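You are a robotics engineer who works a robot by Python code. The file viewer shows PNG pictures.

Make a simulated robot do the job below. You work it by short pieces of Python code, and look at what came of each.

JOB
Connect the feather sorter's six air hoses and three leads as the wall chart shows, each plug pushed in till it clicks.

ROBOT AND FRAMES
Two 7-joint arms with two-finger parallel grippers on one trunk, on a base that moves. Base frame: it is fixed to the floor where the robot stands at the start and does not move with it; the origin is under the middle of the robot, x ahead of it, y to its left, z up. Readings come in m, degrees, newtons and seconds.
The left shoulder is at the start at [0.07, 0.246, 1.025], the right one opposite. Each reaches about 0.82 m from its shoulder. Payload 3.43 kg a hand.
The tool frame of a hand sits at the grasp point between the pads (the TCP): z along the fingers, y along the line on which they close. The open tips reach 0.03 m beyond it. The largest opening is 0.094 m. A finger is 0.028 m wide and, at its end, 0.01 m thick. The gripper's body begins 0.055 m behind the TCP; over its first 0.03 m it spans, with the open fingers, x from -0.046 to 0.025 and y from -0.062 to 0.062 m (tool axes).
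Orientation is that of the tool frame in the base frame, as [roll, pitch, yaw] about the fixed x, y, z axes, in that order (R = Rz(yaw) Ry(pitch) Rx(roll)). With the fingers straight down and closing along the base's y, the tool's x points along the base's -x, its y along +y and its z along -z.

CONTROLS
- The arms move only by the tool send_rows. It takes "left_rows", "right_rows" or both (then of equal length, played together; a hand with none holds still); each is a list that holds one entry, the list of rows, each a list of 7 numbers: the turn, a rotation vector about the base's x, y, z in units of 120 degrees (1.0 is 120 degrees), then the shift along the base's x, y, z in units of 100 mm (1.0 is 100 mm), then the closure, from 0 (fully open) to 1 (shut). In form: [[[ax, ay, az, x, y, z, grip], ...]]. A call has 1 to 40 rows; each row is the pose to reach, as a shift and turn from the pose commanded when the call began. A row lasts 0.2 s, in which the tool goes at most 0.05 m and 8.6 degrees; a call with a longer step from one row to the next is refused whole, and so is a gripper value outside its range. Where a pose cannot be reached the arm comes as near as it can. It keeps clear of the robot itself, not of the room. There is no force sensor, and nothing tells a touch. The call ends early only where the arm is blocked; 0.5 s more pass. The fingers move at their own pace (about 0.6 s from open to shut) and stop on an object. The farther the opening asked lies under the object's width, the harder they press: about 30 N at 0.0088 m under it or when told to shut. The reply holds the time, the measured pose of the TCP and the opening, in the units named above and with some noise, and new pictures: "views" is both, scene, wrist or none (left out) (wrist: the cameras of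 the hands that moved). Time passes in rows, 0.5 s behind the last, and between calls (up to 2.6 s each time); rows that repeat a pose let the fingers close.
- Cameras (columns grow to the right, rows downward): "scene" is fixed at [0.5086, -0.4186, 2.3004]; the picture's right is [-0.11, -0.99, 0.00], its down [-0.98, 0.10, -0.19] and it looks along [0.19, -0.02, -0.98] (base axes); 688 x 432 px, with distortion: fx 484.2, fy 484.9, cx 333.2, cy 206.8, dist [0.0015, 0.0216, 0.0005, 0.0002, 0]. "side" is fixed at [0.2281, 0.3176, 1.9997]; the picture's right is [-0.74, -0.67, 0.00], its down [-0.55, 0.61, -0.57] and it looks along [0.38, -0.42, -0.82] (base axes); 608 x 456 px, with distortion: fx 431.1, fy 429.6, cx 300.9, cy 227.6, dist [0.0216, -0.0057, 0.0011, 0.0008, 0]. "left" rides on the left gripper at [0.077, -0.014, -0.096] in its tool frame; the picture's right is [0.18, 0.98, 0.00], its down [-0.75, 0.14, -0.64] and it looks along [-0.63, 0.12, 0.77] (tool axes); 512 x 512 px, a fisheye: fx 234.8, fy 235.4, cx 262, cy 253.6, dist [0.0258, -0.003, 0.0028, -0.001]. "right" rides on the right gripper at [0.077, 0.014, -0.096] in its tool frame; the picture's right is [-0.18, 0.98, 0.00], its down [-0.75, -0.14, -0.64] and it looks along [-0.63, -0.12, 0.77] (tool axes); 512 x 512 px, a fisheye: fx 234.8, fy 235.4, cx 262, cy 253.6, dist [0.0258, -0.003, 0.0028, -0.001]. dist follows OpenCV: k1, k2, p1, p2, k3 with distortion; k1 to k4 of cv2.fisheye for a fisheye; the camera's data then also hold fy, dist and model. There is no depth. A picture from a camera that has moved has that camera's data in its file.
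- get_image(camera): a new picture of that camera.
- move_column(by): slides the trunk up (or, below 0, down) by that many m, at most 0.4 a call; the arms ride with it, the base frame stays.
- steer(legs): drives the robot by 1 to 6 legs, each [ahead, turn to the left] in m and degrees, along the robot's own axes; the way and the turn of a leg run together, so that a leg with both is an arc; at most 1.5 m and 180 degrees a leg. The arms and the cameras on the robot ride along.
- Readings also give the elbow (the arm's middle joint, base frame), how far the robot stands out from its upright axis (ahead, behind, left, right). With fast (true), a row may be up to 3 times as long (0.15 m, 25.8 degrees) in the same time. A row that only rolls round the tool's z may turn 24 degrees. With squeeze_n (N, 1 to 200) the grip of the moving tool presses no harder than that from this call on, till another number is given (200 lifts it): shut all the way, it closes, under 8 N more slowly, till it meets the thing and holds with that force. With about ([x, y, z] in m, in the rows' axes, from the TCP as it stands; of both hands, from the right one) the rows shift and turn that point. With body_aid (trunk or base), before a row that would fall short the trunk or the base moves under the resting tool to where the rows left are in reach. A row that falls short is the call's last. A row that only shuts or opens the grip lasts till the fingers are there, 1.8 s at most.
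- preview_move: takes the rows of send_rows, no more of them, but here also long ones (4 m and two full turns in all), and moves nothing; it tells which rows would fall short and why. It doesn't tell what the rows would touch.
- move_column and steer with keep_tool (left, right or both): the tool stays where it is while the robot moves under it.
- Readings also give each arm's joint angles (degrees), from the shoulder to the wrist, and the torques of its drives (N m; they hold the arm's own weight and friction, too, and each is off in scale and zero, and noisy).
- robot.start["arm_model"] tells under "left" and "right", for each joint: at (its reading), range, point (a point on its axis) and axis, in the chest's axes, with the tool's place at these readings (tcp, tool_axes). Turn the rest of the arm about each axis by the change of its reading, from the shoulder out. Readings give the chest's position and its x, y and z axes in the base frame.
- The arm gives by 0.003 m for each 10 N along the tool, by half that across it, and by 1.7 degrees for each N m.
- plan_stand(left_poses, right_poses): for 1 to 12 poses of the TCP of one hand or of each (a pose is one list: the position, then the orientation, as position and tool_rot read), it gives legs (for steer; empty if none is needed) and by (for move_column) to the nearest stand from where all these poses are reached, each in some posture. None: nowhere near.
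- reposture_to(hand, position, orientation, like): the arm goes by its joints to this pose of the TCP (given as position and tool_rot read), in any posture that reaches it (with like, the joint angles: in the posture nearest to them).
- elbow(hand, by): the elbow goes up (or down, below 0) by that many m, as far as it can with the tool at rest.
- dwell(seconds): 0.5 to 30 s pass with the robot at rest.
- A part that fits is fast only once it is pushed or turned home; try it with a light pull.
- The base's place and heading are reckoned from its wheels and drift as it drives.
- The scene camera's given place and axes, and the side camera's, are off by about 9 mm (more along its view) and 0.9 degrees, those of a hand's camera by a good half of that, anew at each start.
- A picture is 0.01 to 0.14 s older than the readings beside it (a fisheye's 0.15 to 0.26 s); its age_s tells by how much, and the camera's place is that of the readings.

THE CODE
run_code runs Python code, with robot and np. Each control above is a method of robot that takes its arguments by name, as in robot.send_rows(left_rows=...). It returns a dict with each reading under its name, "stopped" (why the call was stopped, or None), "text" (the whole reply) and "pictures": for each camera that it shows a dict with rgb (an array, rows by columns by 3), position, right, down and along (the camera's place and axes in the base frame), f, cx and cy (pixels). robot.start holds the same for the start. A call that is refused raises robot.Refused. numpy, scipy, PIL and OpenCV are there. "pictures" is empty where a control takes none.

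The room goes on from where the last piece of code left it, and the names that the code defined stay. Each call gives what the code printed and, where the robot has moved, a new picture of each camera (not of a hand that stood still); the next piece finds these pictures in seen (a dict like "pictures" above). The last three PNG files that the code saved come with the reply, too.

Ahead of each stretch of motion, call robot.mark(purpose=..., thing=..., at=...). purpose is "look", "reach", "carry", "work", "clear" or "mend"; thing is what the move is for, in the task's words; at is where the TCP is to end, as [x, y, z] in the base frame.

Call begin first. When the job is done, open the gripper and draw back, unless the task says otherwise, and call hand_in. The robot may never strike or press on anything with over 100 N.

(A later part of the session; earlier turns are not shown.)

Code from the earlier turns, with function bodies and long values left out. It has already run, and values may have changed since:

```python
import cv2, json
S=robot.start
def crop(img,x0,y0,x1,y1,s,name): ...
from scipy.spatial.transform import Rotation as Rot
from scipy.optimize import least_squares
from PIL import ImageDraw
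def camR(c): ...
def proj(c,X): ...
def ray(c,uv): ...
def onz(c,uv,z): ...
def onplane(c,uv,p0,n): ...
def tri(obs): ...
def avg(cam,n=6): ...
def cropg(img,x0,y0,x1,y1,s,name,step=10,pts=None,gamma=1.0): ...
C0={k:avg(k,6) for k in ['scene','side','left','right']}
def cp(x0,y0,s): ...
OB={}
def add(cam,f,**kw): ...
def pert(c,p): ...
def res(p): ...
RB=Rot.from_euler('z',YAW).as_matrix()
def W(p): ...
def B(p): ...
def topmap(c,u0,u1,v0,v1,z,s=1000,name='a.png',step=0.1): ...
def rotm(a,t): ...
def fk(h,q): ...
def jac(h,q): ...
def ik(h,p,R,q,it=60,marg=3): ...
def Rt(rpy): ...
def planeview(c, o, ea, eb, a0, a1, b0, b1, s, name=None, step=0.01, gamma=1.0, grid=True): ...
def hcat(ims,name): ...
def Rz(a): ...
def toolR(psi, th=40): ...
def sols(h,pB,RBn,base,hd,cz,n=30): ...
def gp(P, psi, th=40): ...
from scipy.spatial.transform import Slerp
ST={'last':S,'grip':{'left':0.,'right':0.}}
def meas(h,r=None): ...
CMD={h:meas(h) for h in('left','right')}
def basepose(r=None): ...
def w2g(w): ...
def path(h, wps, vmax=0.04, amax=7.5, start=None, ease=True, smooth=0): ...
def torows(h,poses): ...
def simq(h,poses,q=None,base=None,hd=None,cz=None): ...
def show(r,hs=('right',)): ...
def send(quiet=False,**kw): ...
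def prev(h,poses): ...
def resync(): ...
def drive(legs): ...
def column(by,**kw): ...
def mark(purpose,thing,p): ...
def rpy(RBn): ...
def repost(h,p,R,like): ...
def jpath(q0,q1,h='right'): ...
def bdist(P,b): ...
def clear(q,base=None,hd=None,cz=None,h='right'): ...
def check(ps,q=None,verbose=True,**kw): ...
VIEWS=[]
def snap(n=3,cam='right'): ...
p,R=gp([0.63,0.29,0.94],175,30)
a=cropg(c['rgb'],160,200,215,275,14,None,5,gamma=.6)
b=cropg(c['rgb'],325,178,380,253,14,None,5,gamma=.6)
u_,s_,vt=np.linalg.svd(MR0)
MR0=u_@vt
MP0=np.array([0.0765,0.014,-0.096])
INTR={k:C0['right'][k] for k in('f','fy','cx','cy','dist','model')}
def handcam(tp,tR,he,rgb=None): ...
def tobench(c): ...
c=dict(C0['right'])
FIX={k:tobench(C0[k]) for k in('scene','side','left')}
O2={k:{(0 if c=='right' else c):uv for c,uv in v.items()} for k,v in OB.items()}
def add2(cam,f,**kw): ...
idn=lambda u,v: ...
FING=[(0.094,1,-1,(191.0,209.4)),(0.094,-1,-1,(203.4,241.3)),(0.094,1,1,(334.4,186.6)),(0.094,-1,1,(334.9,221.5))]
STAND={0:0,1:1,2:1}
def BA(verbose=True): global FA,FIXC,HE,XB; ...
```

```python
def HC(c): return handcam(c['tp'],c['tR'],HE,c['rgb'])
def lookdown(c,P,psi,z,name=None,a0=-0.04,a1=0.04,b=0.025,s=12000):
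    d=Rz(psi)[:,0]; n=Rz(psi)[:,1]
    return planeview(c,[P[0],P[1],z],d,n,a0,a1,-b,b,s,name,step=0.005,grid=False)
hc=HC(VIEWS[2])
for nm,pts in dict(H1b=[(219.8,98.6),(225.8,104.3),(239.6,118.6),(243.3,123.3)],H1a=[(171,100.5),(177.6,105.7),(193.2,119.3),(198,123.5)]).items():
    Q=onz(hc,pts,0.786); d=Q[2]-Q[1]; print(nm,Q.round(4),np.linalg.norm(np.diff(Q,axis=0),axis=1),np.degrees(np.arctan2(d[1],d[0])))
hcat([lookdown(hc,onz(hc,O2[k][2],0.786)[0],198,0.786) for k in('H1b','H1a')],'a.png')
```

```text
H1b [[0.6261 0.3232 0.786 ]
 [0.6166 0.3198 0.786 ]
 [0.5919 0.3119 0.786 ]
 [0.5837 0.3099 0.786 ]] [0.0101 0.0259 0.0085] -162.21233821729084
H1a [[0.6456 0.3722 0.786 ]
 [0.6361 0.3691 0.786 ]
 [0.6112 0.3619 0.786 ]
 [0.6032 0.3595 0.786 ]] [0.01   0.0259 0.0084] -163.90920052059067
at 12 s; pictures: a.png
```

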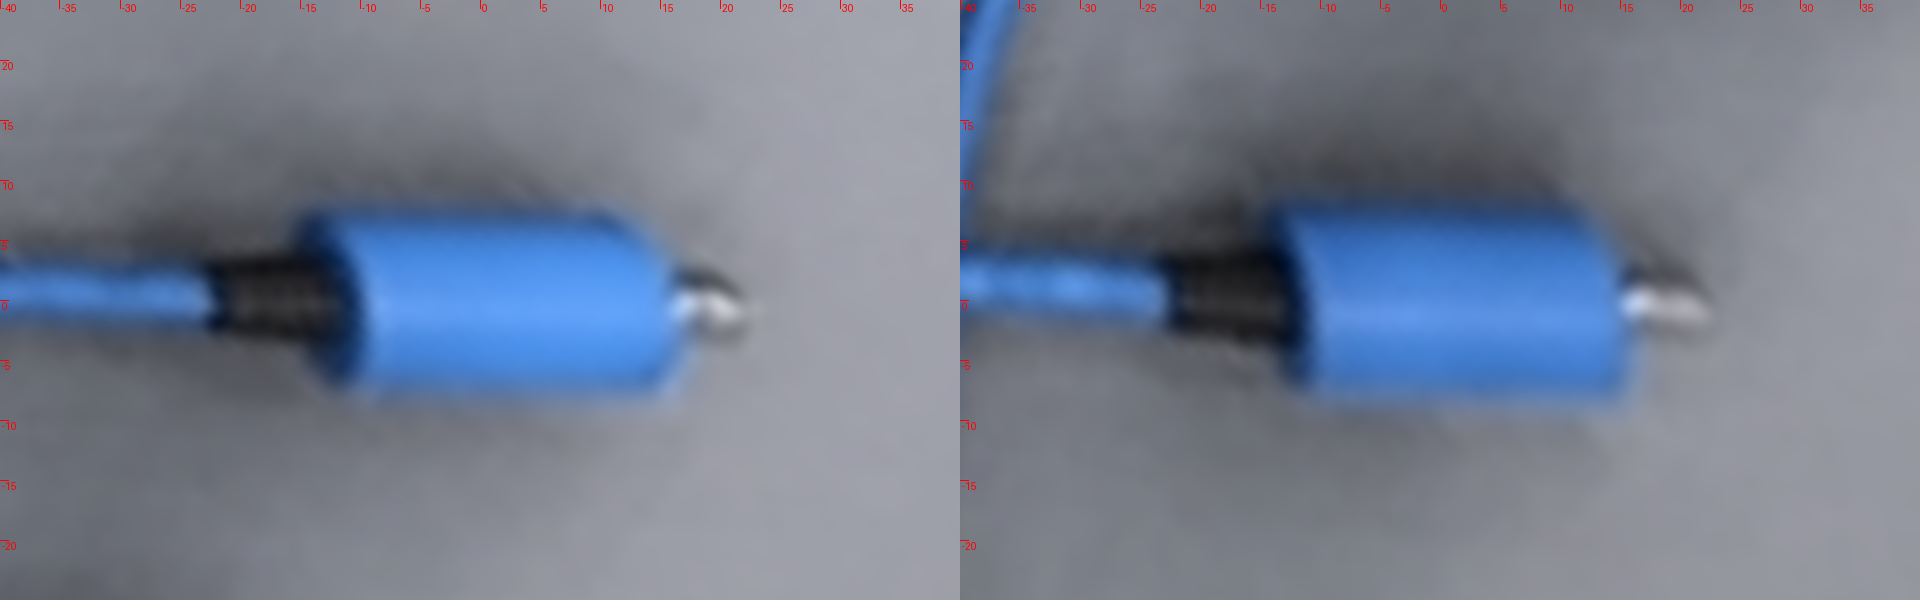

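```python
TH=40
def grasp_pose(Sh,psi,ztab,c=0.002,g=0.001,th=None):
    th=TH if th is None else th
    R=toolR(psi,th); d=Rz(psi)[:,0]
    L=np.array([Sh[0],Sh[1],ztab+g])-(0.028*np.cos(np.radians(th))+c)*d
    return L-R@np.array([0.014,0,0.03]),R
ZTAB=0.779
def aim(p,R):
    # commanded pose that brings the measured pose to (p,R)
    mp,mR=meas('right'); return p+(CMD['right'][0]-mp),R
pg,Rg=grasp_pose([0.5919,0.3119],197.8,ZTAB)
ph,Rh=aim(pg+[0,0,0.04],Rg)
ps=path('right',[(ph,Rh,w2g(0.036))],vmax=0.035,amax=6); check(ps)
prev('right',ps+path('right',[(ph-[0,0,.04],Rh,w2g(.036))],start=(ph,Rh)))
```

```text
sim ok True end q [ 145.   28.  -48.   94.   51. -102. -143.] el [0.51 0.24 1.22] clear 0.087 ('hand', 'bench')
preview 7 every row is in reach
at 12 s; pictures: scene, side
```

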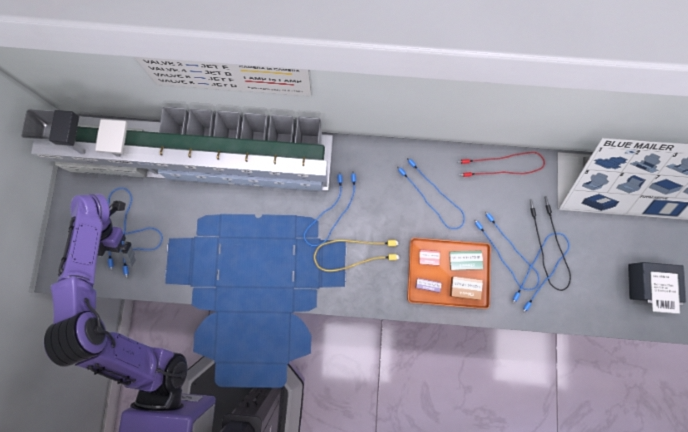

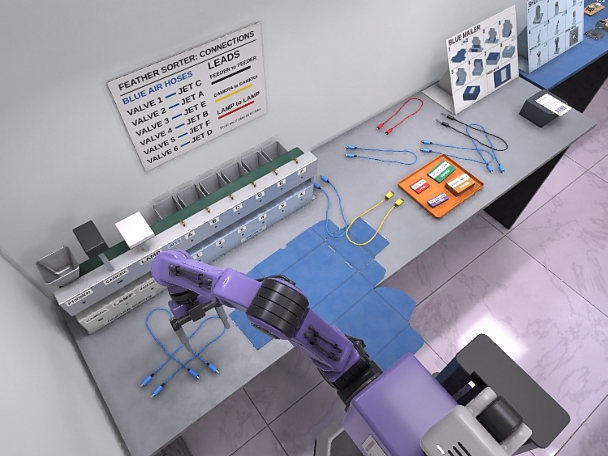

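```python
mark('reach','blue air hose plug',pg)
r=send(right=ps); c=snap(); print((c['position']-W(c['tp']))@(RB@c['tR']))
cropg(c['rgb'],100,90,380,260,6,'a.png',10)
cropg(c['rgb'],215,135,305,225,14,'b.png',5,gamma=.7)
```

```text
t 13.7 stopped None base [0.1081 0.0211] 89.39 cz 1.0228 out [0.417, 0.272, 0.314, 0.685]
right p [0.6221 0.3228 0.8502] err [ 0.6 -0.6 -1.5] [-0.21  0.14 -0.38] w 0.0362 q [143.1, 26.3, -49.0, 93.5, 53.8, -102.8, -143.8] el [0.5  0.25 1.21] tq [10.96, -8.35, -1.48, -5.36, 0.04, -0.31, -0.07]
[ 0.0748  0.0126 -0.0968]
at 14 s; pictures: scene, right, side, a.png, b.png
```

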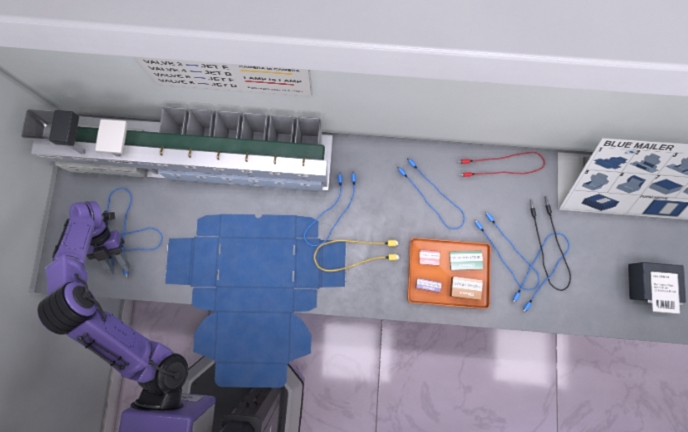

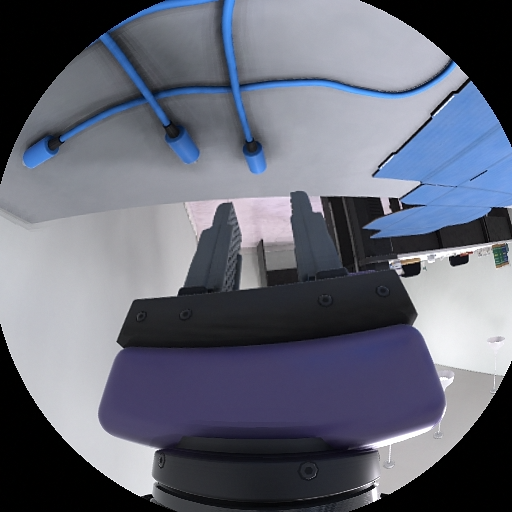

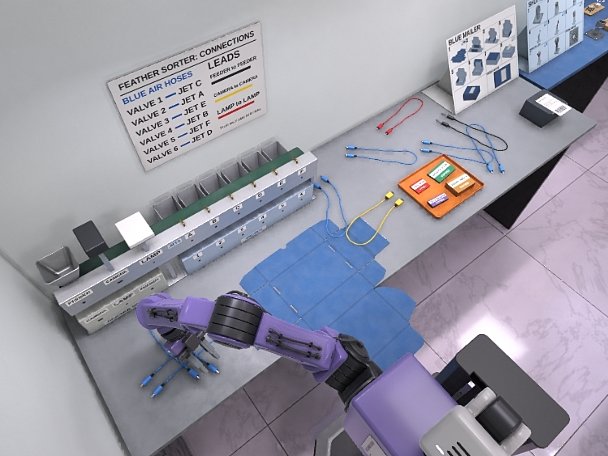

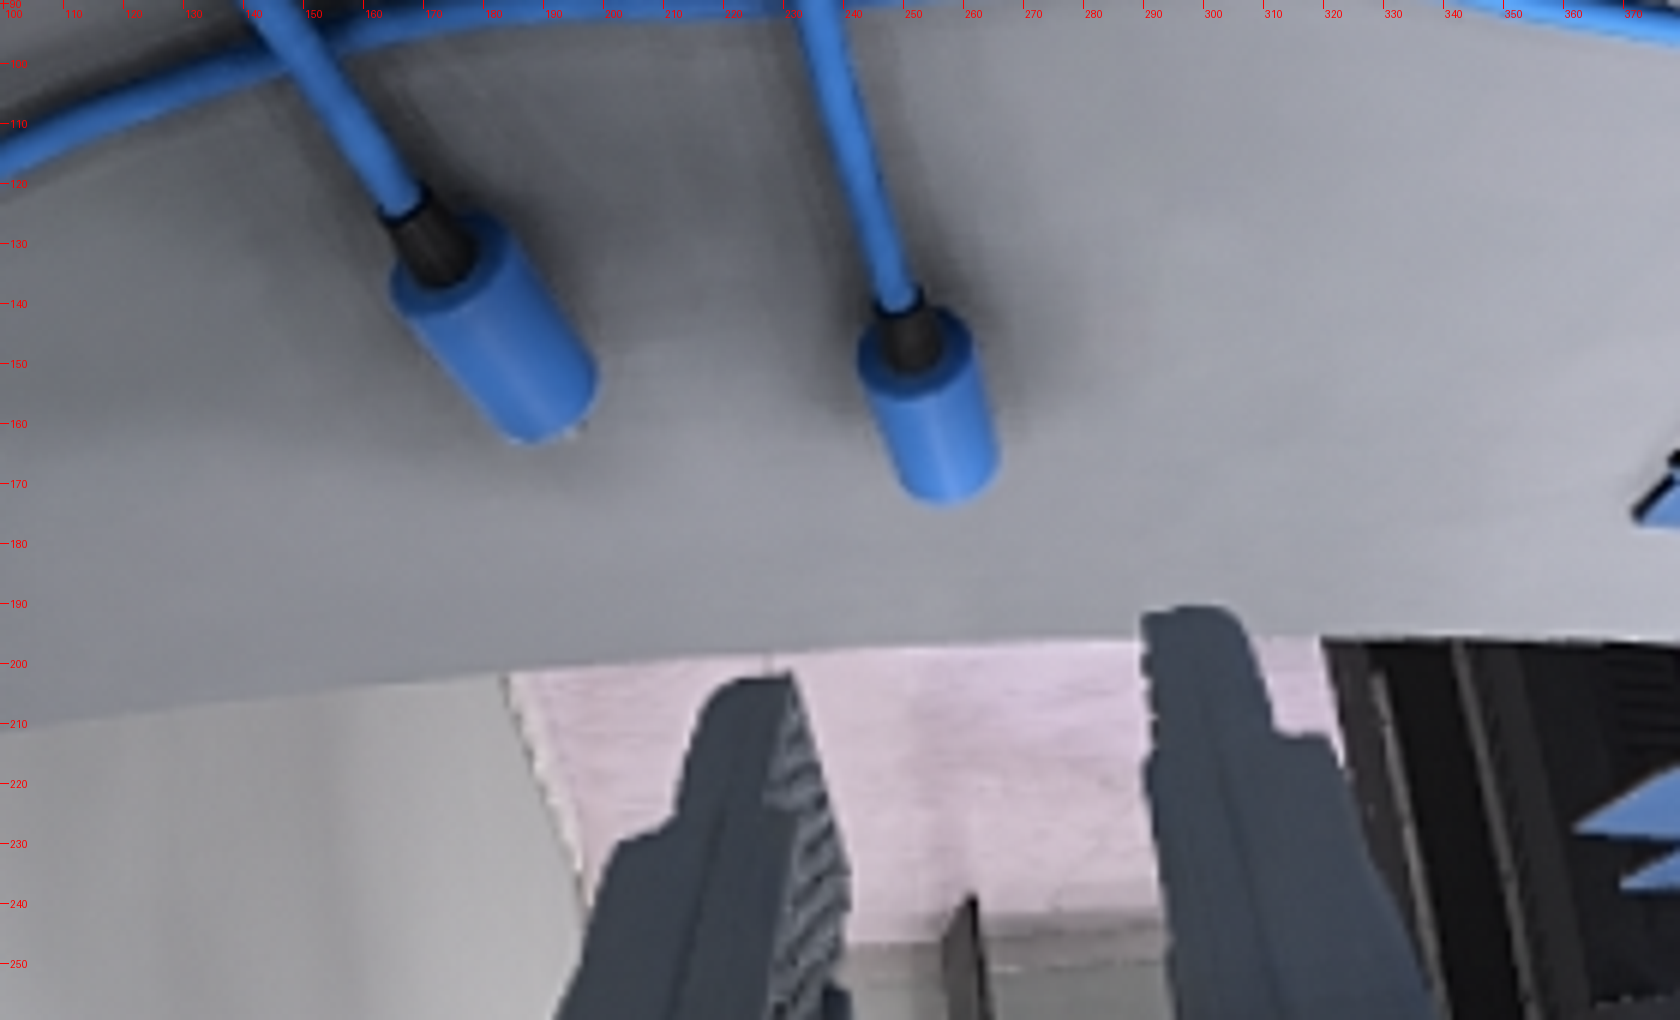

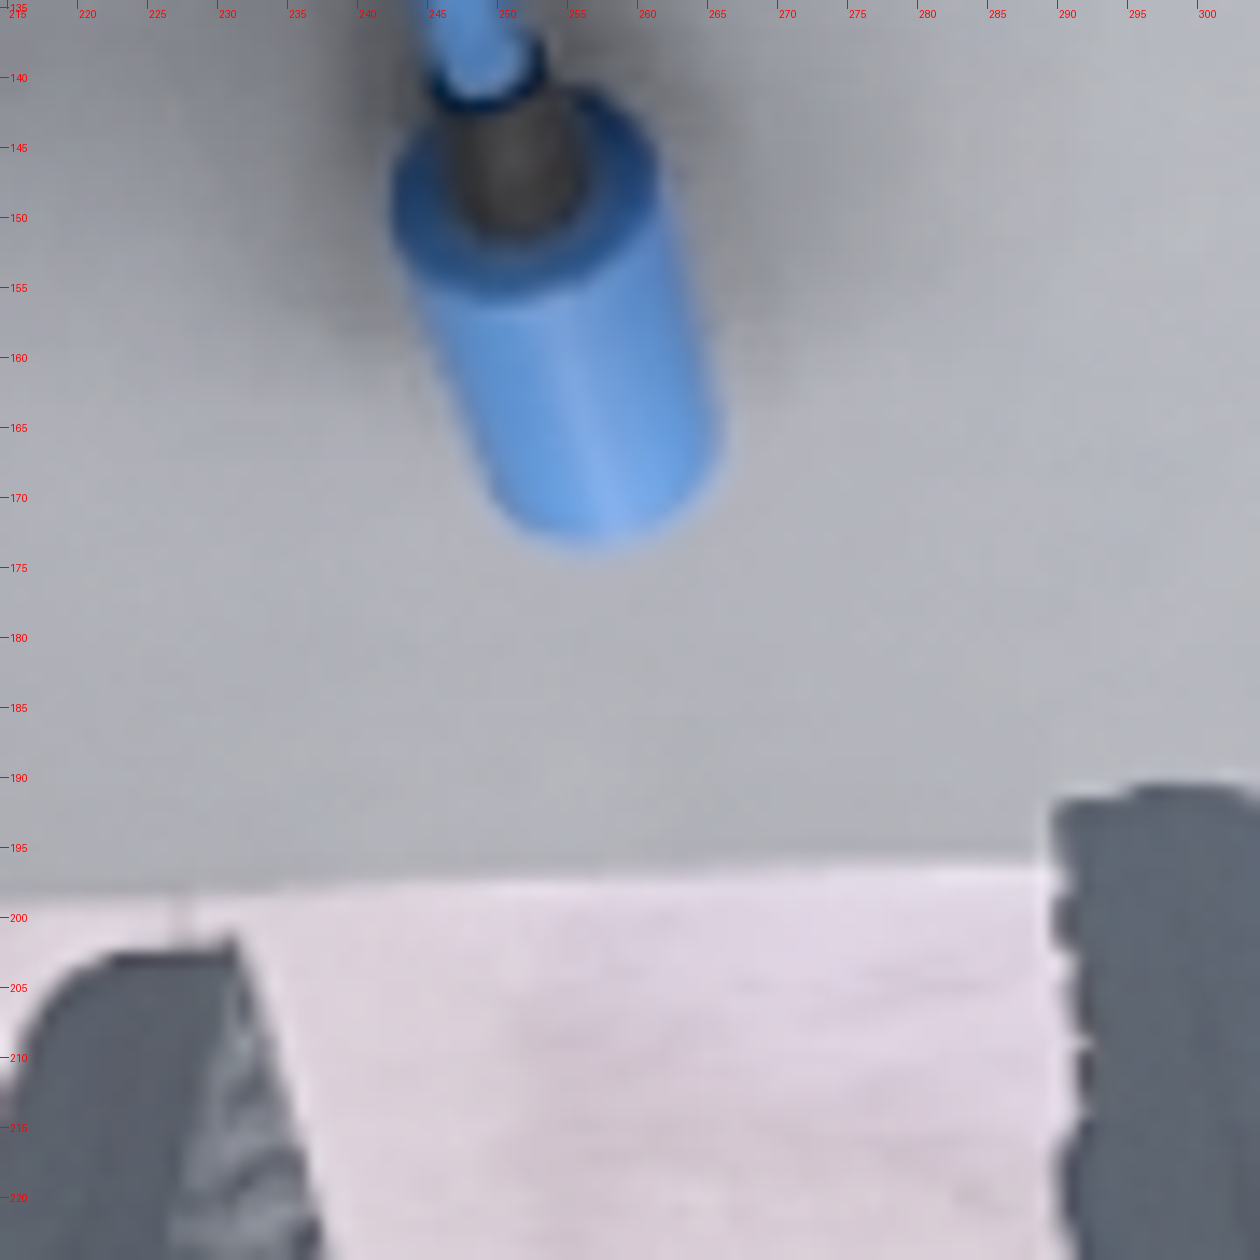

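```python
c=VIEWS[-1]
print('snap',c['position'],c['along'],c['age_s']); print('seen',seen['right']['position'],seen['right']['along'],seen['right']['age_s'])
for i in range(3):
    g=robot.get_image(camera='right'); q=g['pictures']['right']; print(g.keys(),q['position'],q['along'],q['age_s'])
def shift(a,b,x0,y0,x1,y1):
    A=cv2.cvtColor(a,cv2.COLOR_RGB2GRAY)[y0:y1,x0:x1].astype(np.float32);Bq=cv2.cvtColor(b,cv2.COLOR_RGB2GRAY)[y0:y1,x0:x1].astype(np.float32)
    _,Wm=cv2.findTransformECC(A,Bq,np.eye(2,3,dtype=np.float32),cv2.MOTION_TRANSLATION); return Wm[:,2]
print(shift(c['rgb'],q['rgb'],150,100,280,180),shift(c['rgb'],seen['right']['rgb'],150,100,280,180))
def tool_from_cam(c):
    tR=(camR(c)@RB).T@MR0; return B(c['position'])-tR@MP0,tR
for v in VIEWS:
    p,R=tool_from_cam(v); print(((p-v['tp'])*1e3).round(2),Rot.from_matrix(R@v['tR'].T).as_rotvec(degrees=True).round(2), ((p-v['cmd'][0])*1e3).round(2) if 'cmd' in v else None, Rot.from_matrix(R@v['cmd'][1].T).as_rotvec(degrees=True).round(2) if 'cmd' in v else None)
p,R=tool_from_cam(q); print(((p-c['tp'])*1e3).round(2),((p-c['cmd'][0])*1e3).round(2),Rot.from_matrix(R@c['cmd'][1].T).as_rotvec(degrees=True).round(2))
```

```text
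snap [0.7908 0.2061 0.8759] [-0.983  -0.0041 -0.1834] 0.233
seen [0.7908 0.2061 0.8759] [-0.983  -0.0041 -0.1834] 0.233
dict_keys(['stopped', 'text', 'taken', 'pictures']) [0.7908 0.2061 0.8759] [-0.983  -0.0041 -0.1834] 0.233
dict_keys(['stopped', 'text', 'taken', 'pictures']) [0.7908 0.2061 0.8759] [-0.983  -0.0041 -0.1834] 0.233
dict_keys(['stopped', 'text', 'taken', 'pictures']) [0.7908 0.2061 0.8759] [-0.983  -0.0041 -0.1834] 0.233
[0.0001 0.0075] [-0.0005 -0.0027]
[-0.32  2.92 -0.12] [0.13 0.02 0.01] None None
[-0.62  1.24  0.38] [-0.   -0.04 -0.02] [-0.62  1.24  0.38] [-0.   -0.04 -0.02]
[-0.29  2.58  0.07] [-0.12 -0.12 -0.04] [0.6  0.91 0.32] [0.07 0.07 0.15]
[-0.93  0.8   1.09] [ 0.09 -0.28  0.18] [-0.29  0.23 -0.44] [-0.11 -0.14 -0.2 ]
[-0.93  0.8   1.09] [-0.29  0.23 -0.44] [-0.11 -0.14 -0.2 ]
at 14 s; pictures: none, as the robot has not moved
```

```python
from scipy.ndimage import map_coordinates, gaussian_filter
def axis(psi,pit): 
    a,b=np.radians(psi),np.radians(pit); return np.array([np.cos(a)*np.cos(b),np.sin(a)*np.cos(b),np.sin(b)])
def cyl_edges(cam,Sh,d,r,L,rr=0.0037):
    # outline samples of a plug body seen from behind: (kind, s, phi) ; phi=0 faces the camera
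    v=cam['position']-Sh; vp=v-(v@d)*d; D=np.linalg.norm(vp); e1=vp/D; e2=np.cross(d,e1); ph=np.arccos(min(r/D,1))
    E=[]
    for a in np.linspace(-ph,ph,15)[1:-1]: E.append(('front',0,a,r))
    for sg in(-1,1):
        for s in np.linspace(0.1,0.9,7): E.append(('side',-L*s,sg*ph,r))
    for a in np.linspace(-ph,ph,15)[2:-2]: E.append(('rim',-L,a,r))
    for a in np.radians([95,105,115,125]):
        for sg in(-1,1): E.append(('rear',-L,sg*a,r))
    return E
def cyl_pts(cam,E,Sh,d,r,L,r0,L0):
    v=cam['position']-Sh; vp=v-(v@d)*d; e1=vp/np.linalg.norm(vp); e2=np.cross(d,e1)
    s=np.array([e[1] for e in E])*L/L0; a=np.array([e[2] for e in E]); rad=np.array([e[3] for e in E])*r/r0
    n=np.cos(a)[:,None]*e1+np.sin(a)[:,None]*e2; P=Sh+s[:,None]*d+rad[:,None]*n
    t=np.where(np.array([e[0]=='side' for e in E])[:,None],d,np.cross(d,n))
    return P,t,Sh+s[:,None]*d
def chan(rgb,col):
    f=rgb.astype(float)
    return {'blue':f[...,2]-f[...,0],'red':f[...,0]-f[...,1],'black':-f.mean(2),'yellow':f[...,0]-f[...,2]}[col], f.mean(2)
def find_edges(cam,E,Sh,d,r,L,col,rng_=3.0):
    ch,lum=chan(cam['rgb'],col); P,t,Cc=cyl_pts(cam,E,Sh,d,r,L,r,L)
    q=proj(cam,P); tq=proj(cam,P+t*1e-4)-q; tq/=np.linalg.norm(tq,axis=1)[:,None]; n=np.stack([tq[:,1],-tq[:,0]],1)
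    n*=np.sign(((q-proj(cam,Cc))*n).sum(1))[:,None]
    ts=np.arange(-rng_-.5,rng_+.51,0.1); out=[]
    for e,q_,n_,t_ in zip(E,q,n,tq):
        im=-lum if e[0]=='rim' else ch
        pr=np.mean([map_coordinates(im,(q_+k*t_+ts[:,None]*n_)[:,::-1].T,order=3,prefilter=True) for k in(-.5,.5)],0) if False else None
        x0=int(q_[0])-9;y0=int(q_[1])-9; sub=im[max(y0,0):y0+19,max(x0,0):x0+19]; o=np.array([max(x0,0),max(y0,0)])
        pr=np.mean([map_coordinates(sub,(q_-o+k*t_+ts[:,None]*n_)[:,::-1].T,order=3,mode='nearest') for k in(-.6,0,.6)],0)
        g=pr[:-10]-pr[10:]; tt=ts[5:-5]; i=np.argmax(g)
        w=np.clip(g-0.5*g[i],0,None)*(np.abs(tt-tt[i])<1.5); 
        ok=g[i]>6 and 1<i<len(g)-2
        out.append((q_+n_*((w@tt)/max(w.sum(),1e-9)),n_,float(ok)))
    return np.array([o[0] for o in out]),np.array([o[1] for o in out]),np.array([o[2] for o in out])
def fit_plug(cams,x0,free,col='blue',prior=None,kinds=('front','side','rim','rear'),its=(4,2.5,2,1.5)):
    # x = [Sx,Sy,Sz,psi,pitch,r,L]
    x=np.array(x0,float); sc=np.array([1e-3,1e-3,1e-3,1,1,1e-3,1e-3]); free=list(free)
    for rg in its:
        D=[]
        for cam in cams:
            d=axis(x[3],x[4]); E=[e for e in cyl_edges(cam,x[:3],d,x[5],x[6]) if e[0] in kinds]; D.append((cam,E,*find_edges(cam,E,x[:3],d,x[5],x[6],col,rg)))
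        r0,L0=x[5],x[6]
        def res(p):
            y=x.copy(); y[free]=p*sc[free]; rr=[]
            for cam,E,q,n,w in D:
                P,_,_=cyl_pts(cam,E,y[:3],axis(y[3],y[4]),y[5],y[6],r0,L0); rr+=list(((proj(cam,P)-q)*n).sum(1)*w/0.25)
            if prior: rr+=list(prior(y))
            return np.array(rr)
        s=least_squares(res,x[free]/sc[free],loss='soft_l1'); x[free]=s.x*sc[free]
    n_=sum(len(d_[1]) for d_ in D); rms=np.sqrt(np.mean(res(s.x)[:n_]**2))*.25
    return x,rms,D
def overlay(cam,x,D=None,name=None,half=22,s=16,pin=0.0095,extra=None,gamma=.75,ctr=None):
    d=axis(x[3],x[4]); ce=proj(cam,x[:3]-d*x[6]/2)[0] if ctr is None else ctr; x0,y0=max(0,int(ce[0]-half)),max(0,int(ce[1]-half))
    im=cropg(cam['rgb'],x0,y0,x0+2*half,y0+2*half,s,None,5,gamma=gamma); dr=ImageDraw.Draw(im)
    T=lambda q:[((u-x0+.5)*s,(v-y0+.5)*s) for u,v in q]
    e1=np.cross(d,[0,0,1.]); e1/=np.linalg.norm(e1); e2=np.cross(d,e1); a=np.linspace(0,2*np.pi,40)[:,None]
    for s_,r_,cl in((0,x[5],'yellow'),(-x[6],x[5],'yellow'),(pin,0.00275,'orange')):
        dr.line(T(proj(cam,x[:3]+s_*d+r_*(np.cos(a)*e1+np.sin(a)*e2))),fill=cl)
    if D is not None:
        for (X,Y),w in zip(T(D[2]),D[4]):
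            if w: dr.ellipse([X-2,Y-2,X+2,Y+2],fill='red')
    if extra is not None:
        for X,Y in T(extra): dr.line([X-6,Y,X+6,Y],fill='lime'); dr.line([X,Y-6,X,Y+6],fill='lime')
    if name: im.save(name)
    return im
init={'H1b':[0.5919,0.3119,0.786,197.8],'H1a':[0.6112,0.3619,0.786,196.1]}
for k in('H0a','H0b'): init[k]=list(XB[k]+0.013*axis(100,0))+[100]
ims=[];FITS={}
for k in init:
    for v in(2,3):
        hc=HC(VIEWS[v]); x,rms,D=fit_plug([hc],init[k]+[0,0.007,0.026],[0,1,3,5,6]); FITS[k,v]=x
        print(k,v,x.round(4),round(rms,2))
        if k in('H1b','H1a'): ims.append(overlay(hc,x,D[0],s=11))
hcat(ims,'a.png')
```

```text
H1b 2 [  0.5921   0.3123   0.786  197.3087   0.       0.0065   0.0256] 0.18
H1b 3 [  0.5972   0.3159   0.786  197.3241   0.       0.0064   0.0241] 0.15
H1a 2 [  0.6113   0.362    0.786  197.1606   0.       0.0065   0.0257] 0.2
H1a 3 [  0.6152   0.3634   0.786  196.7781   0.       0.0064   0.0244] 0.14
H0a 2 [  0.6828   0.4865   0.7858 102.8639   0.       0.0066   0.0266] 0.24
H0a 3 [  0.6832   0.4878   0.7858 100.       0.       0.007    0.026 ] 0.0
H0b 2 [  0.6411   0.4753   0.786  103.7176   0.       0.0066   0.0265] 0.23
H0b 3 [  0.6428   0.4714   0.786  104.5686   0.       0.0063   0.0249] 0.15
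at 14 s; pictures: a.png
```

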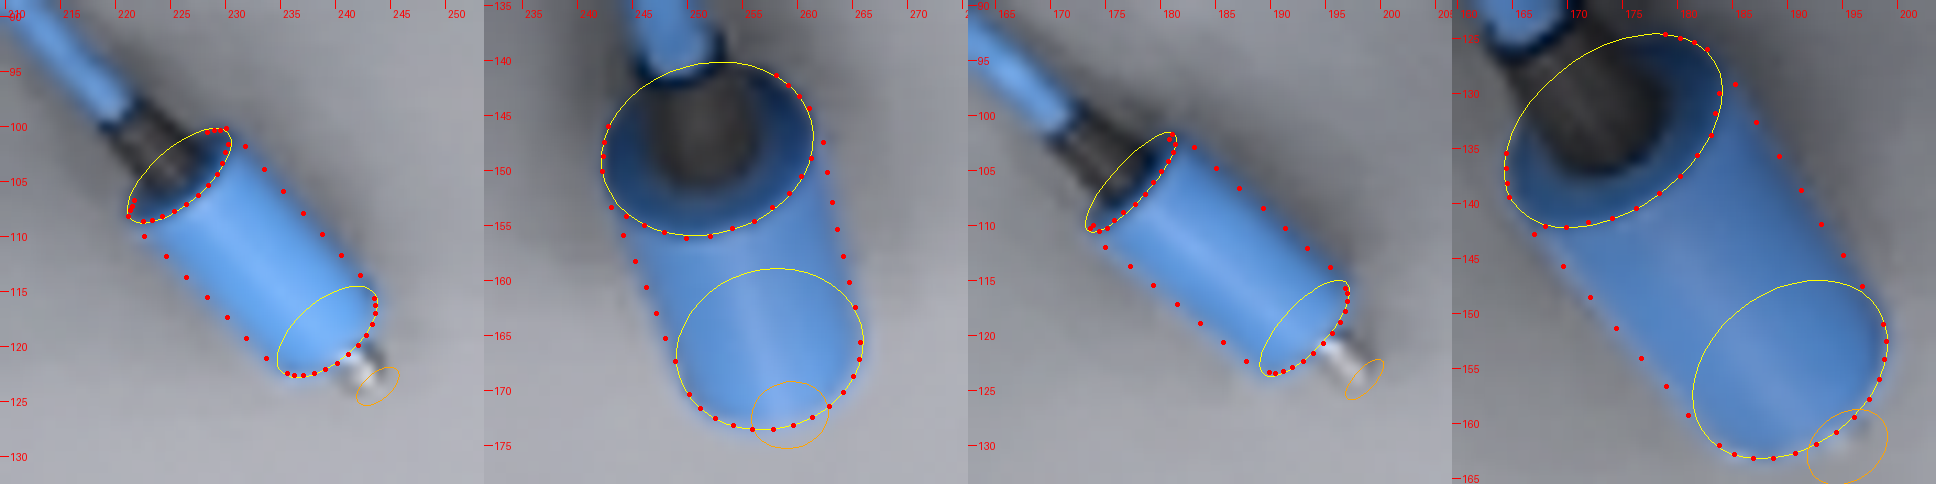

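```python
r=robot.dwell(seconds=0.5); ST['last']=r; show(r)
c2=snap(); c=VIEWS[3]
print(c2['position'],c2['along'],c2['age_s'],shift(c['rgb'],c2['rgb'],150,100,280,180))
p,R=tool_from_cam(c2); print(((p-c2['tp'])*1e3).round(2),((p-c2['cmd'][0])*1e3).round(2),Rot.from_matrix(R@c2['cmd'][1].T).as_rotvec(degrees=True).round(2))
for k in('H1b','H1a','H0b'):
    for v in(3,4):
        x,rms,D=fit_plug([HC(VIEWS[2]),HC(VIEWS[v])],FITS[k,3],[0,1,2,3,4,5,6],its=(4,4,3,2,1.5)); print(k,v,x.round(4),round(rms,2))
```

```text
t 14.2 stopped None base [0.1081 0.0211] 89.39 cz 1.0228 out [0.417, 0.272, 0.314, 0.685]
right p [0.622  0.3227 0.8504] err [ 0.6 -0.7 -1.3] [-0.12 -0.14 -0.38] w 0.0362 q [143.1, 26.2, -49.1, 93.6, 53.8, -102.7, -143.8] el [0.5  0.25 1.21] tq [11.2, -8.38, -1.57, -5.58, 0.09, -0.34, -0.02]
[0.7907 0.206  0.8764] [-0.9828 -0.0017 -0.1845] 0.243 [2.495  3.1751]
[-0.96  1.1   1.25] [-0.4   0.41 -0.08] [-0.07 -0.2  -0.34]
H1b 3 [  0.5877   0.3138   0.78   197.1769  -1.0028   0.0067   0.0264] 0.23
H1b 4 [  0.5913   0.3131   0.7853 196.7681  -1.2485   0.0067   0.026 ] 0.32
H1a 3 [  0.6084   0.3642   0.7812 196.2797  -0.9832   0.0066   0.0262] 0.22
H1a 4 [  0.6112   0.3626   0.786  196.0793  -1.0203   0.0066   0.0259] 0.23
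H0b 3 [  0.6407   0.474    0.7842 102.6721   2.641    0.0066   0.0239] 0.34
H0b 4 [  0.6415   0.4746   0.7867 103.6601   0.8107   0.0066   0.0256] 0.23
at 14 s; pictures: scene, side
```

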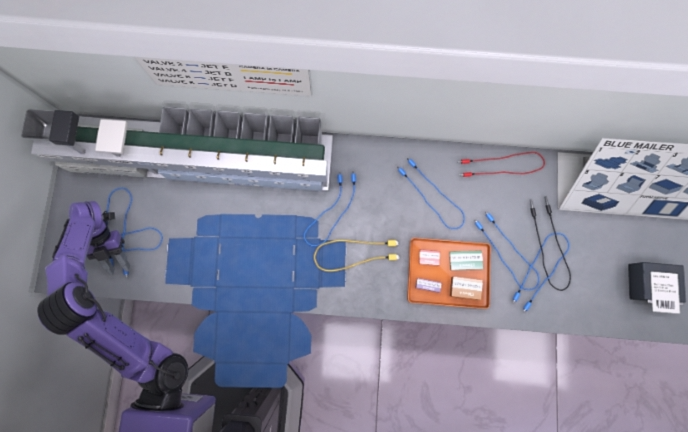

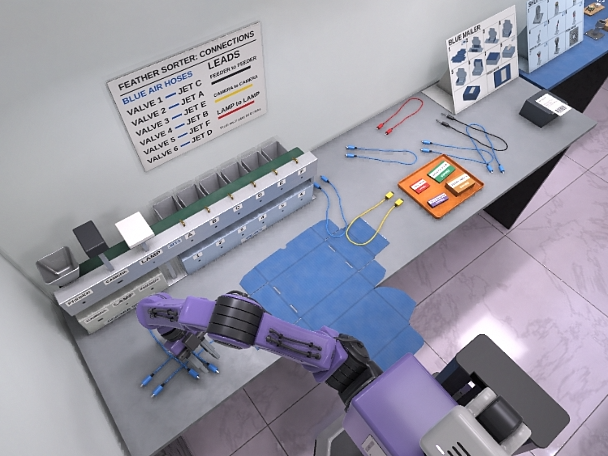

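```python
STAND.update({3:1,4:1})
for k in('H1b','H1a','H0b'):
    for v in(2,4):
        hc=HC(VIEWS[v]); x,rms,D=fit_plug([hc],list(FITS[k,2][:5])+[.0066,.026],[0,1,3,5,6]); d=axis(x[3],x[4])
        print(k,v,x.round(4),round(rms,2))
        O2[k][v]=tuple(proj(hc,x[:3]-d*x[6]/2)[0])
FING+=[(0.036,1,-1,(231.2,201.3)),(0.036,1,1,(289.6,191.6)),(0.036,-1,-1,(241.6,236.5))]
BA()
x,rms,D=fit_plug([HC(VIEWS[2]),HC(VIEWS[4])],FITS['H1b',2],[0,1,2,3,4,5,6]); print(x.round(4),rms)
x,rms,D=fit_plug([HC(VIEWS[4])],x,[0,1,3]); print(x.round(4),rms); XH=x
```

```text
H1b 2 [  0.5921   0.3123   0.786  197.309    0.       0.0065   0.0256] 0.18
H1b 4 [  0.5922   0.3134   0.786  196.8796   0.       0.0067   0.0249] 0.14
H1a 2 [  0.6113   0.362    0.786  197.1612   0.       0.0065   0.0257] 0.2
H1a 4 [  0.6111   0.3627   0.786  196.546    0.       0.0066   0.0253] 0.14
H0b 2 [  0.6411   0.4753   0.786  103.7171   0.       0.0066   0.0265] 0.23
H0b 4 [  0.6408   0.4756   0.786  103.9955   0.       0.0066   0.026 ] 0.18
cost 44.3 he mm [ 1.94 -0.95 -8.98] deg [ 0.12  0.02 -0.32] sd [0.53 0.44 0.74] [0.13 0.12 0.15] fa [0.0137 0.0301 0.0006 0.7857] 0.0008227091783529041 stands [[ 0.0037  0.001  -0.0061]
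 [-0.      0.      0.    ]]
fing res [-0.29 -0.04 -0.05 -0.02  0.06 -0.36 -0.04  0.58  0.76  0.04 -0.04  0.41 -0.06 -1.23]
H0a [0.6864 0.4759 0.7856] {'scene': [0.1, -0.1], 'side': [-0.1, -0.1], 'left': [0.0, 0.3], 0: [-0.2, -0.1], 1: [0.0, -0.0], 2: [0.0, 0.2]}
H0b [0.6447 0.4641 0.7855] {'scene': [0.4, -0.1], 'side': [0.2, -0.0], 'left': [0.1, -0.1], 0: [-0.4, -0.0], 1: [-0.0, -0.1], 2: [-0.2, 0.1], 4: [-0.0, 0.1]}
H1a [0.6245 0.3663 0.7859] {'scene': [-0.1, -0.0], 'left': [-0.0, -0.2], 0: [0.1, -0.2], 1: [0.1, -0.0], 2: [-0.0, -0.1], 4: [0.0, -0.1]}
H1b [0.6048 0.3165 0.7857] {'scene': [-0.1, 0.2], 'left': [-0.0, 0.1], 0: [0.2, -0.2], 1: [0.0, 0.7], 2: [-0.0, 0.0], 4: [0.2, -0.1]}
cornL [0.9043 0.542  0.9868] {'scene': [-0.4, -0.2], 'side': [0.3, -0.1], 1: [0.1, -0.1]}
uFEEDER [0.9033 0.4983 0.9424] {'side': [0.1, 0.1], 0: [-0.2, 0.1], 1: [-0.0, 0.2]}
uCAMERA [0.9034 0.3983 0.9421] {'side': [0.0, 0.2], 0: [-0.1, -0.1], 1: [-0.2, 0.1]}
uLAMP [0.9029 0.2987 0.9417] {'side': [-0.0, 0.0], 1: [-0.0, -0.0]}
lCAMERA [0.9045 0.4984 0.8258] {'side': [-0.0, 0.1], 'left': [-0.1, 0.0], 0: [0.0, 0.1], 1: [0.0, -0.1]}
lLAMP [0.9044 0.4186 0.8251] {'side': [-0.0, 0.1], 'left': [-0.1, 0.0], 1: [0.0, 0.0]}
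lFEEDER [0.9056 0.3385 0.8242] {'side': [-0.0, 0.0], 'left': [-0.0, 0.0], 1: [-0.0, -0.0]}
V1 [0.9048 0.1781 0.8236] {'side': [-0.1, 0.0], 1: [-0.0, -0.0]}
flapF [0.7151 0.1985 0.7783] {1: [0.0, -0.2], 'scene': [-0.1, -0.1]}
flapN [0.5735 0.1891 0.7809] {2: [-0.1, -0.0], 'scene': [-0.3, 0.1], 'left': [-0.6, -0.0], 0: [-0.1, -0.0]}
bcorn [0.5196 0.5862 0.7778] {2: [0.3, -0.2], 'scene': [0.1, -0.1], 'left': [0.2, 0.1], 0: [0.7, 0.2]}
[  0.5919   0.3131   0.7851 196.7441  -1.3142   0.0067   0.0263] 0.3589284244227705
[  0.5916   0.3132   0.7851 196.7206  -1.3142   0.0067   0.0263] 0.14987510900468373
at 14 s; pictures: none, as the robot has not moved
```

```python
ZTAB=0.7785
def settle(ps,n=1):
    # soft landing: creep over the last bit, then rest
    if len(ps)<2: a=(CMD['right'][0],CMD['right'][1],ps[-1][2])
    else: a=ps[-2]
    b=ps[-1]; R=Slerp([0,1],Rot.from_matrix([a[1],b[1]]))(0.85).as_matrix()
    return ps[:-1]+[(a[0]*.15+b[0]*.85,R,b[2]),b]+[b]*n
def rel(p,R):
    # command that turns the measured pose into (p,R)
    mp,mR=meas('right'); return p+(CMD['right'][0]-mp),R@mR.T@CMD['right'][1]
pg,Rg=grasp_pose(XH[:3],196.7,ZTAB,c=0.002,g=0.0012)
pc,Rc=rel(pg,Rg)
ps=settle(path('right',[(pc,Rc,w2g(0.03))],vmax=0.015)); check(ps)
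mark('reach','blue air hose plug',pg)
r=send(right=ps); c=snap(); hc=HC(c)
x,rms,D=fit_plug([hc],XH,[0,1,2,3,4],kinds=('front','rim','rear','side'),prior=lambda y:[(y[4]+1.2)/1,((y[:3]-XH[:3])@axis(XH[3],0))/.001]); print(x.round(4),rms)
Lc=c['tp']+c['tR']@[0.014,0,0.03]; print('corner',Lc,'rel to shoulder',((Lc-x[:3])@Rz(x[3])*1e3).round(1))
overlay(hc,x,D[0],'a.png',half=40,s=12)
```

```text
sim ok True end q [ 139.   29.  -47.   93.   53.  -98. -148.] el [0.52 0.26 1.19] clear 0.048 ('hand', 'bench')
t 15.8 stopped None base [0.1081 0.0211] 89.39 cz 1.0265 out [0.417, 0.272, 0.315, 0.687]
right p [0.6225 0.3227 0.8132] err [ 0.8 -0.4  0.2] [-0.    0.   -0.02] w 0.0302 q [138.1, 29.4, -46.6, 92.3, 53.5, -97.7, -147.5] el [0.52 0.26 1.19] tq [11.49, -8.09, -1.33, -5.0, 0.09, -0.29, -0.05]
[  0.5916   0.3132   0.786  196.5821  -0.8831   0.0067   0.0263] 0.2096276429547779
corner [0.6143 0.3202 0.7812] rel to shoulder [-23.7  -0.2  -4.7]
at 16 s; pictures: scene, right, side, a.png
```

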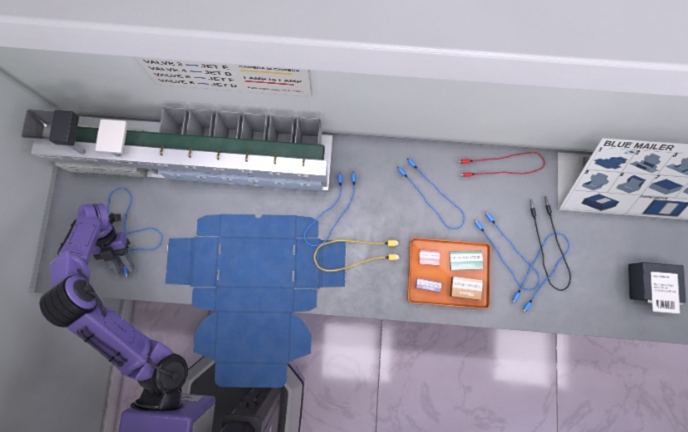

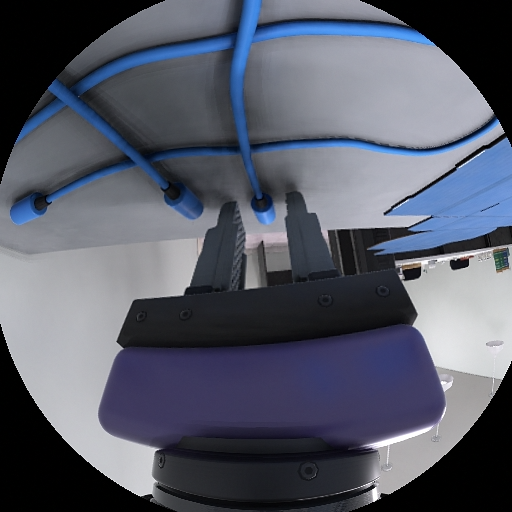

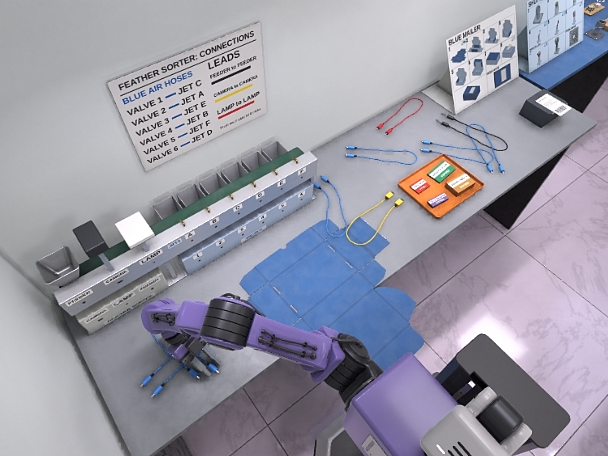

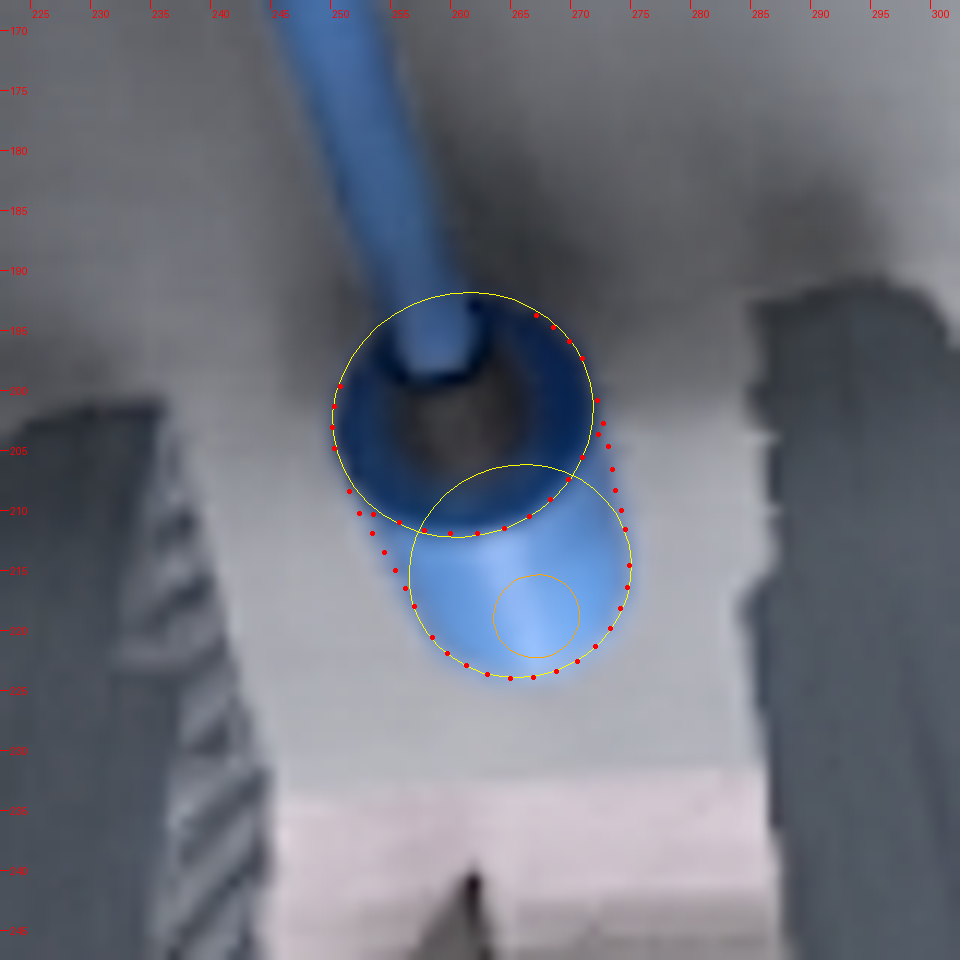

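```python
p0,R0=CMD['right']
mark('reach','blue air hose plug',pg)
r=send(right=[(p0-[0,0,.0009],R0,0.9),(p0-[0,0,.0009],R0,1.0),(p0-[0,0,.0009],R0,1.0)])
c=snap(); hc=HC(c)
x,rms,D=fit_plug([hc],x,[0,1,2,3,4],kinds=('front','rim','rear'),prior=lambda y:[(y[3]-196.7)/1,((y[:3]-XH[:3])@axis(XH[3],0))/.0005]); print(x.round(4),rms)
Lc=c['tp']+c['tR']@[0.014,0,0.03]; print('corner',Lc,'rel to shoulder',((Lc-x[:3])@Rz(x[3])*1e3).round(1))
overlay(hc,x,D[0],'a.png',half=30,s=14)
SH_T=(x[:3]-c['tp'])@c['tR']; D_T=axis(x[3],x[4])@c['tR']; print(SH_T,D_T)
def at(Sh,psi,th=None):
    R=toolR(psi,TH if th is None else th); return np.array(Sh,float)-R@SH_T,R
wps=[(*at([0.60,0.313,0.83],196.7),1,0.025),(*at([0.645,0.325,0.90],150),1),(*at([0.72,0.30,0.92],75),1),(*at([0.76,0.19,0.91],0),1)]
ps=settle(path('right',wps,smooth=1.5)); rs=check(ps); prev('right',ps)
for x_ in rs[::3]: print(np.round(x_[0]))
```

```text
t 16.7 stopped None base [0.1081 0.0211] 89.39 cz 1.0266 out [0.417, 0.272, 0.315, 0.687]
right p [0.6226 0.323  0.8131] err [ 0.9 -0.1  1. ] [ 0.04  0.12 -0.08] w 0.0122 q [138.0, 29.6, -46.5, 92.1, 53.5, -97.9, -147.3] el [0.52 0.26 1.19] tq [11.11, -7.91, -1.69, -4.89, 0.02, -0.2, 0.05]
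[  0.5917   0.3138   0.786  196.6848  -1.4124   0.0067   0.0263] 0.1515610337374461
corner [0.6143 0.3206 0.7812] rel to shoulder [-23.6  -0.   -4.8]
[-0.0071 -0.0001  0.0415] [-0.7476 -0.0054  0.6641]
sim ok True end q [141. -12. -80. 139.  94. -27. -44.] el [0.33 0.27 1.25] clear 0.055 ('wrist', 'lamp')
preview 32 right hand would fall short: row 28, 29, 30, 31, 32 (row 28: joint 1, 7 at its end (1 is at the shoulder); short by 0.004 m and 117.0 degrees; another posture of the arm reaches the last pose; with body_aid the robot looks for a place from which the rows are in reach)
[ 139.   29.  -48.   93.   54.  -99. -147.]
[ 148.   28.  -55.   93.   59. -105. -136.]
[ 155.   27.  -63.   96.   67. -105. -124.]
[ 160.   24.  -71.  101.   73.  -99. -115.]
[ 162.   19.  -77.  110.   80.  -90. -110.]
[ 162.   13.  -81.  118.   87.  -79. -105.]
[160.   6. -83. 126.  94. -68. -99.]
[157.  -1. -84. 134. 101. -56. -93.]
[151.  -7. -83. 139. 106. -44. -82.]
[145. -11. -81. 140. 102. -31. -62.]
[141. -12. -80. 139.  94. -27. -44.]
at 17 s; pictures: scene, right, side, a.png
```

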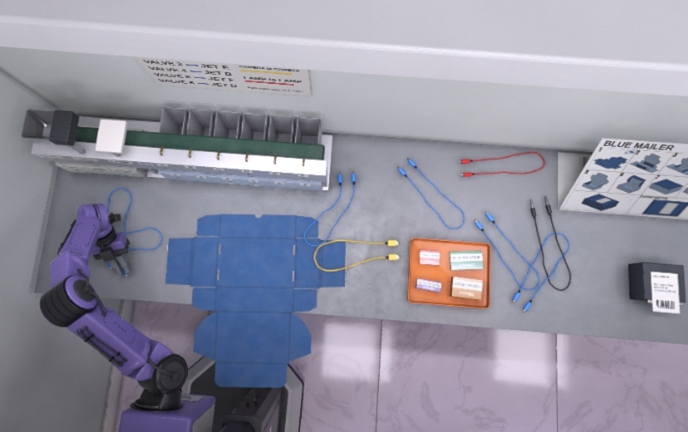

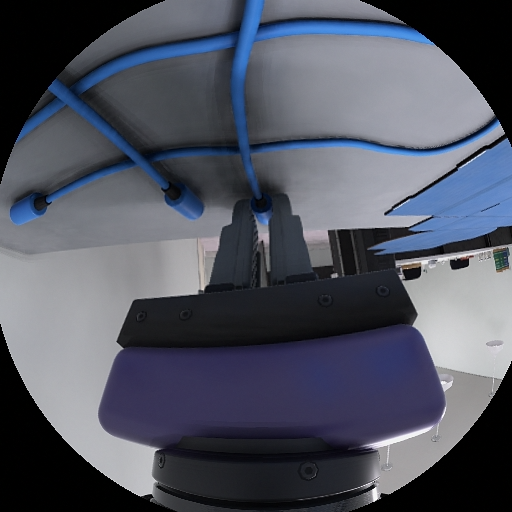

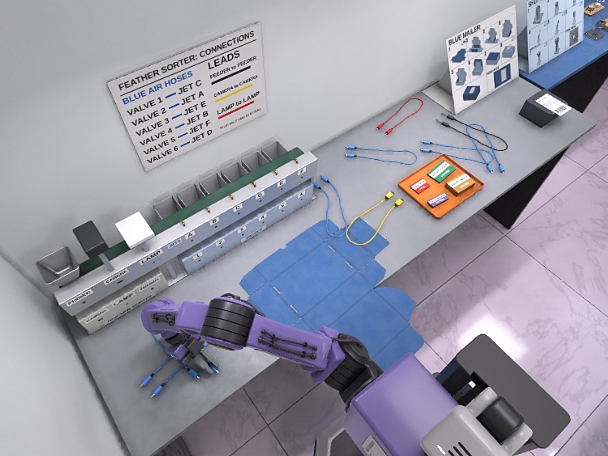

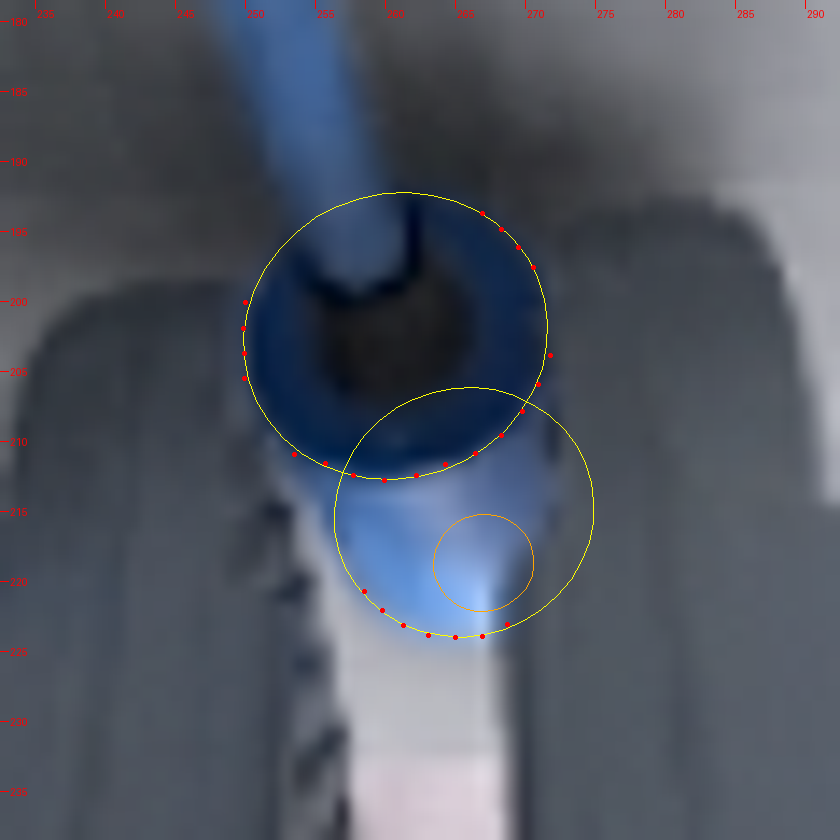

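```python
def pv(ps): return robot.preview_move(right_rows=[torows('right',ps)])['text']
cands={
'a':[([0.60,0.313,0.83],196.7),([0.645,0.335,0.88],150),([0.75,0.36,0.88],75),([0.85,0.24,0.85],10),([0.86,0.183,0.825],0)],
'b':[([0.60,0.313,0.83],196.7),([0.645,0.335,0.88],150),([0.75,0.36,0.90],75),([0.82,0.27,0.91],0)],
'c':[([0.60,0.313,0.83],196.7),([0.645,0.335,0.88],150),([0.75,0.36,0.90],75),([0.82,0.27,0.91],0),([0.86,0.183,0.825],0),([0.905,0.178,0.825],0)],
'd':[([0.60,0.313,0.83],196.7),([0.645,0.335,0.86],150),([0.73,0.36,0.86],75),([0.80,0.27,0.86],0),([0.86,0.183,0.825],0),([0.905,0.178,0.825],0)],
}
for k,wl in cands.items():
    ps=path('right',[(*at(P,psi),1) for P,psi in wl],smooth=1.5,amax=8); print(k,len(ps)); rs=check(ps); print('  ',pv(ps)[:200]); print('   min bend',min(abs(x_[0][5]) for x_ in rs))
```

```text
a 27
sim ok True end q [141.  18. -73. 120. 125. -19. -83.] el [0.47 0.26 1.23] clear 0.054 ('wrist', 'lamp')
   right hand would fall short: row 25, 26, 27 (row 25: joint 1, 7 at its end (1 is at the shoulder); short by 0.008 m and 104.0 degrees; another posture of the arm reaches the last pose; with body_aid t
   min bend 18.46577130205669
b 27
sim ok True end q [131.  -5. -76. 120.  82. -30. -18.] el [0.36 0.31 1.21] clear 0.054 ('wrist', 'lamp')
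   right hand would fall short: row 25, 26, 27 (row 25: joint 1, 7 at its end (1 is at the shoulder); short by 0.003 m and 94.0 degrees; another posture of the arm reaches the last pose; with body_aid th
   min bend 27.94161922403639
c 32
sim ok True end q [135.  24. -76. 110. 113. -24. -65.] el [0.5  0.27 1.2 ] clear 0.03 ('hand', 'sorter')
   right hand would fall short: row 25, 26, 27, 28, 29, 30, 31, 32 (row 25: joint 1, 7 at its end (1 is at the shoulder); short by 0.004 m and 96.0 degrees; another posture of the arm reaches the last po
   min bend 20.275195519974243
d 31
sim ok True end q [149.  27. -74. 110. 114. -11. -83.] el [0.51 0.22 1.23] clear 0.03 ('hand', 'sorter')
   right hand would fall short: row 25, 26, 27, 28, 29, 30, 31 (row 25: joint 1, 7 at its end (1 is at the shoulder); short by 0.003 m and 91.0 degrees; another posture of the arm reaches the last pose; 
   min bend 4.2341370266198295
at 17 s; pictures: scene, side
```

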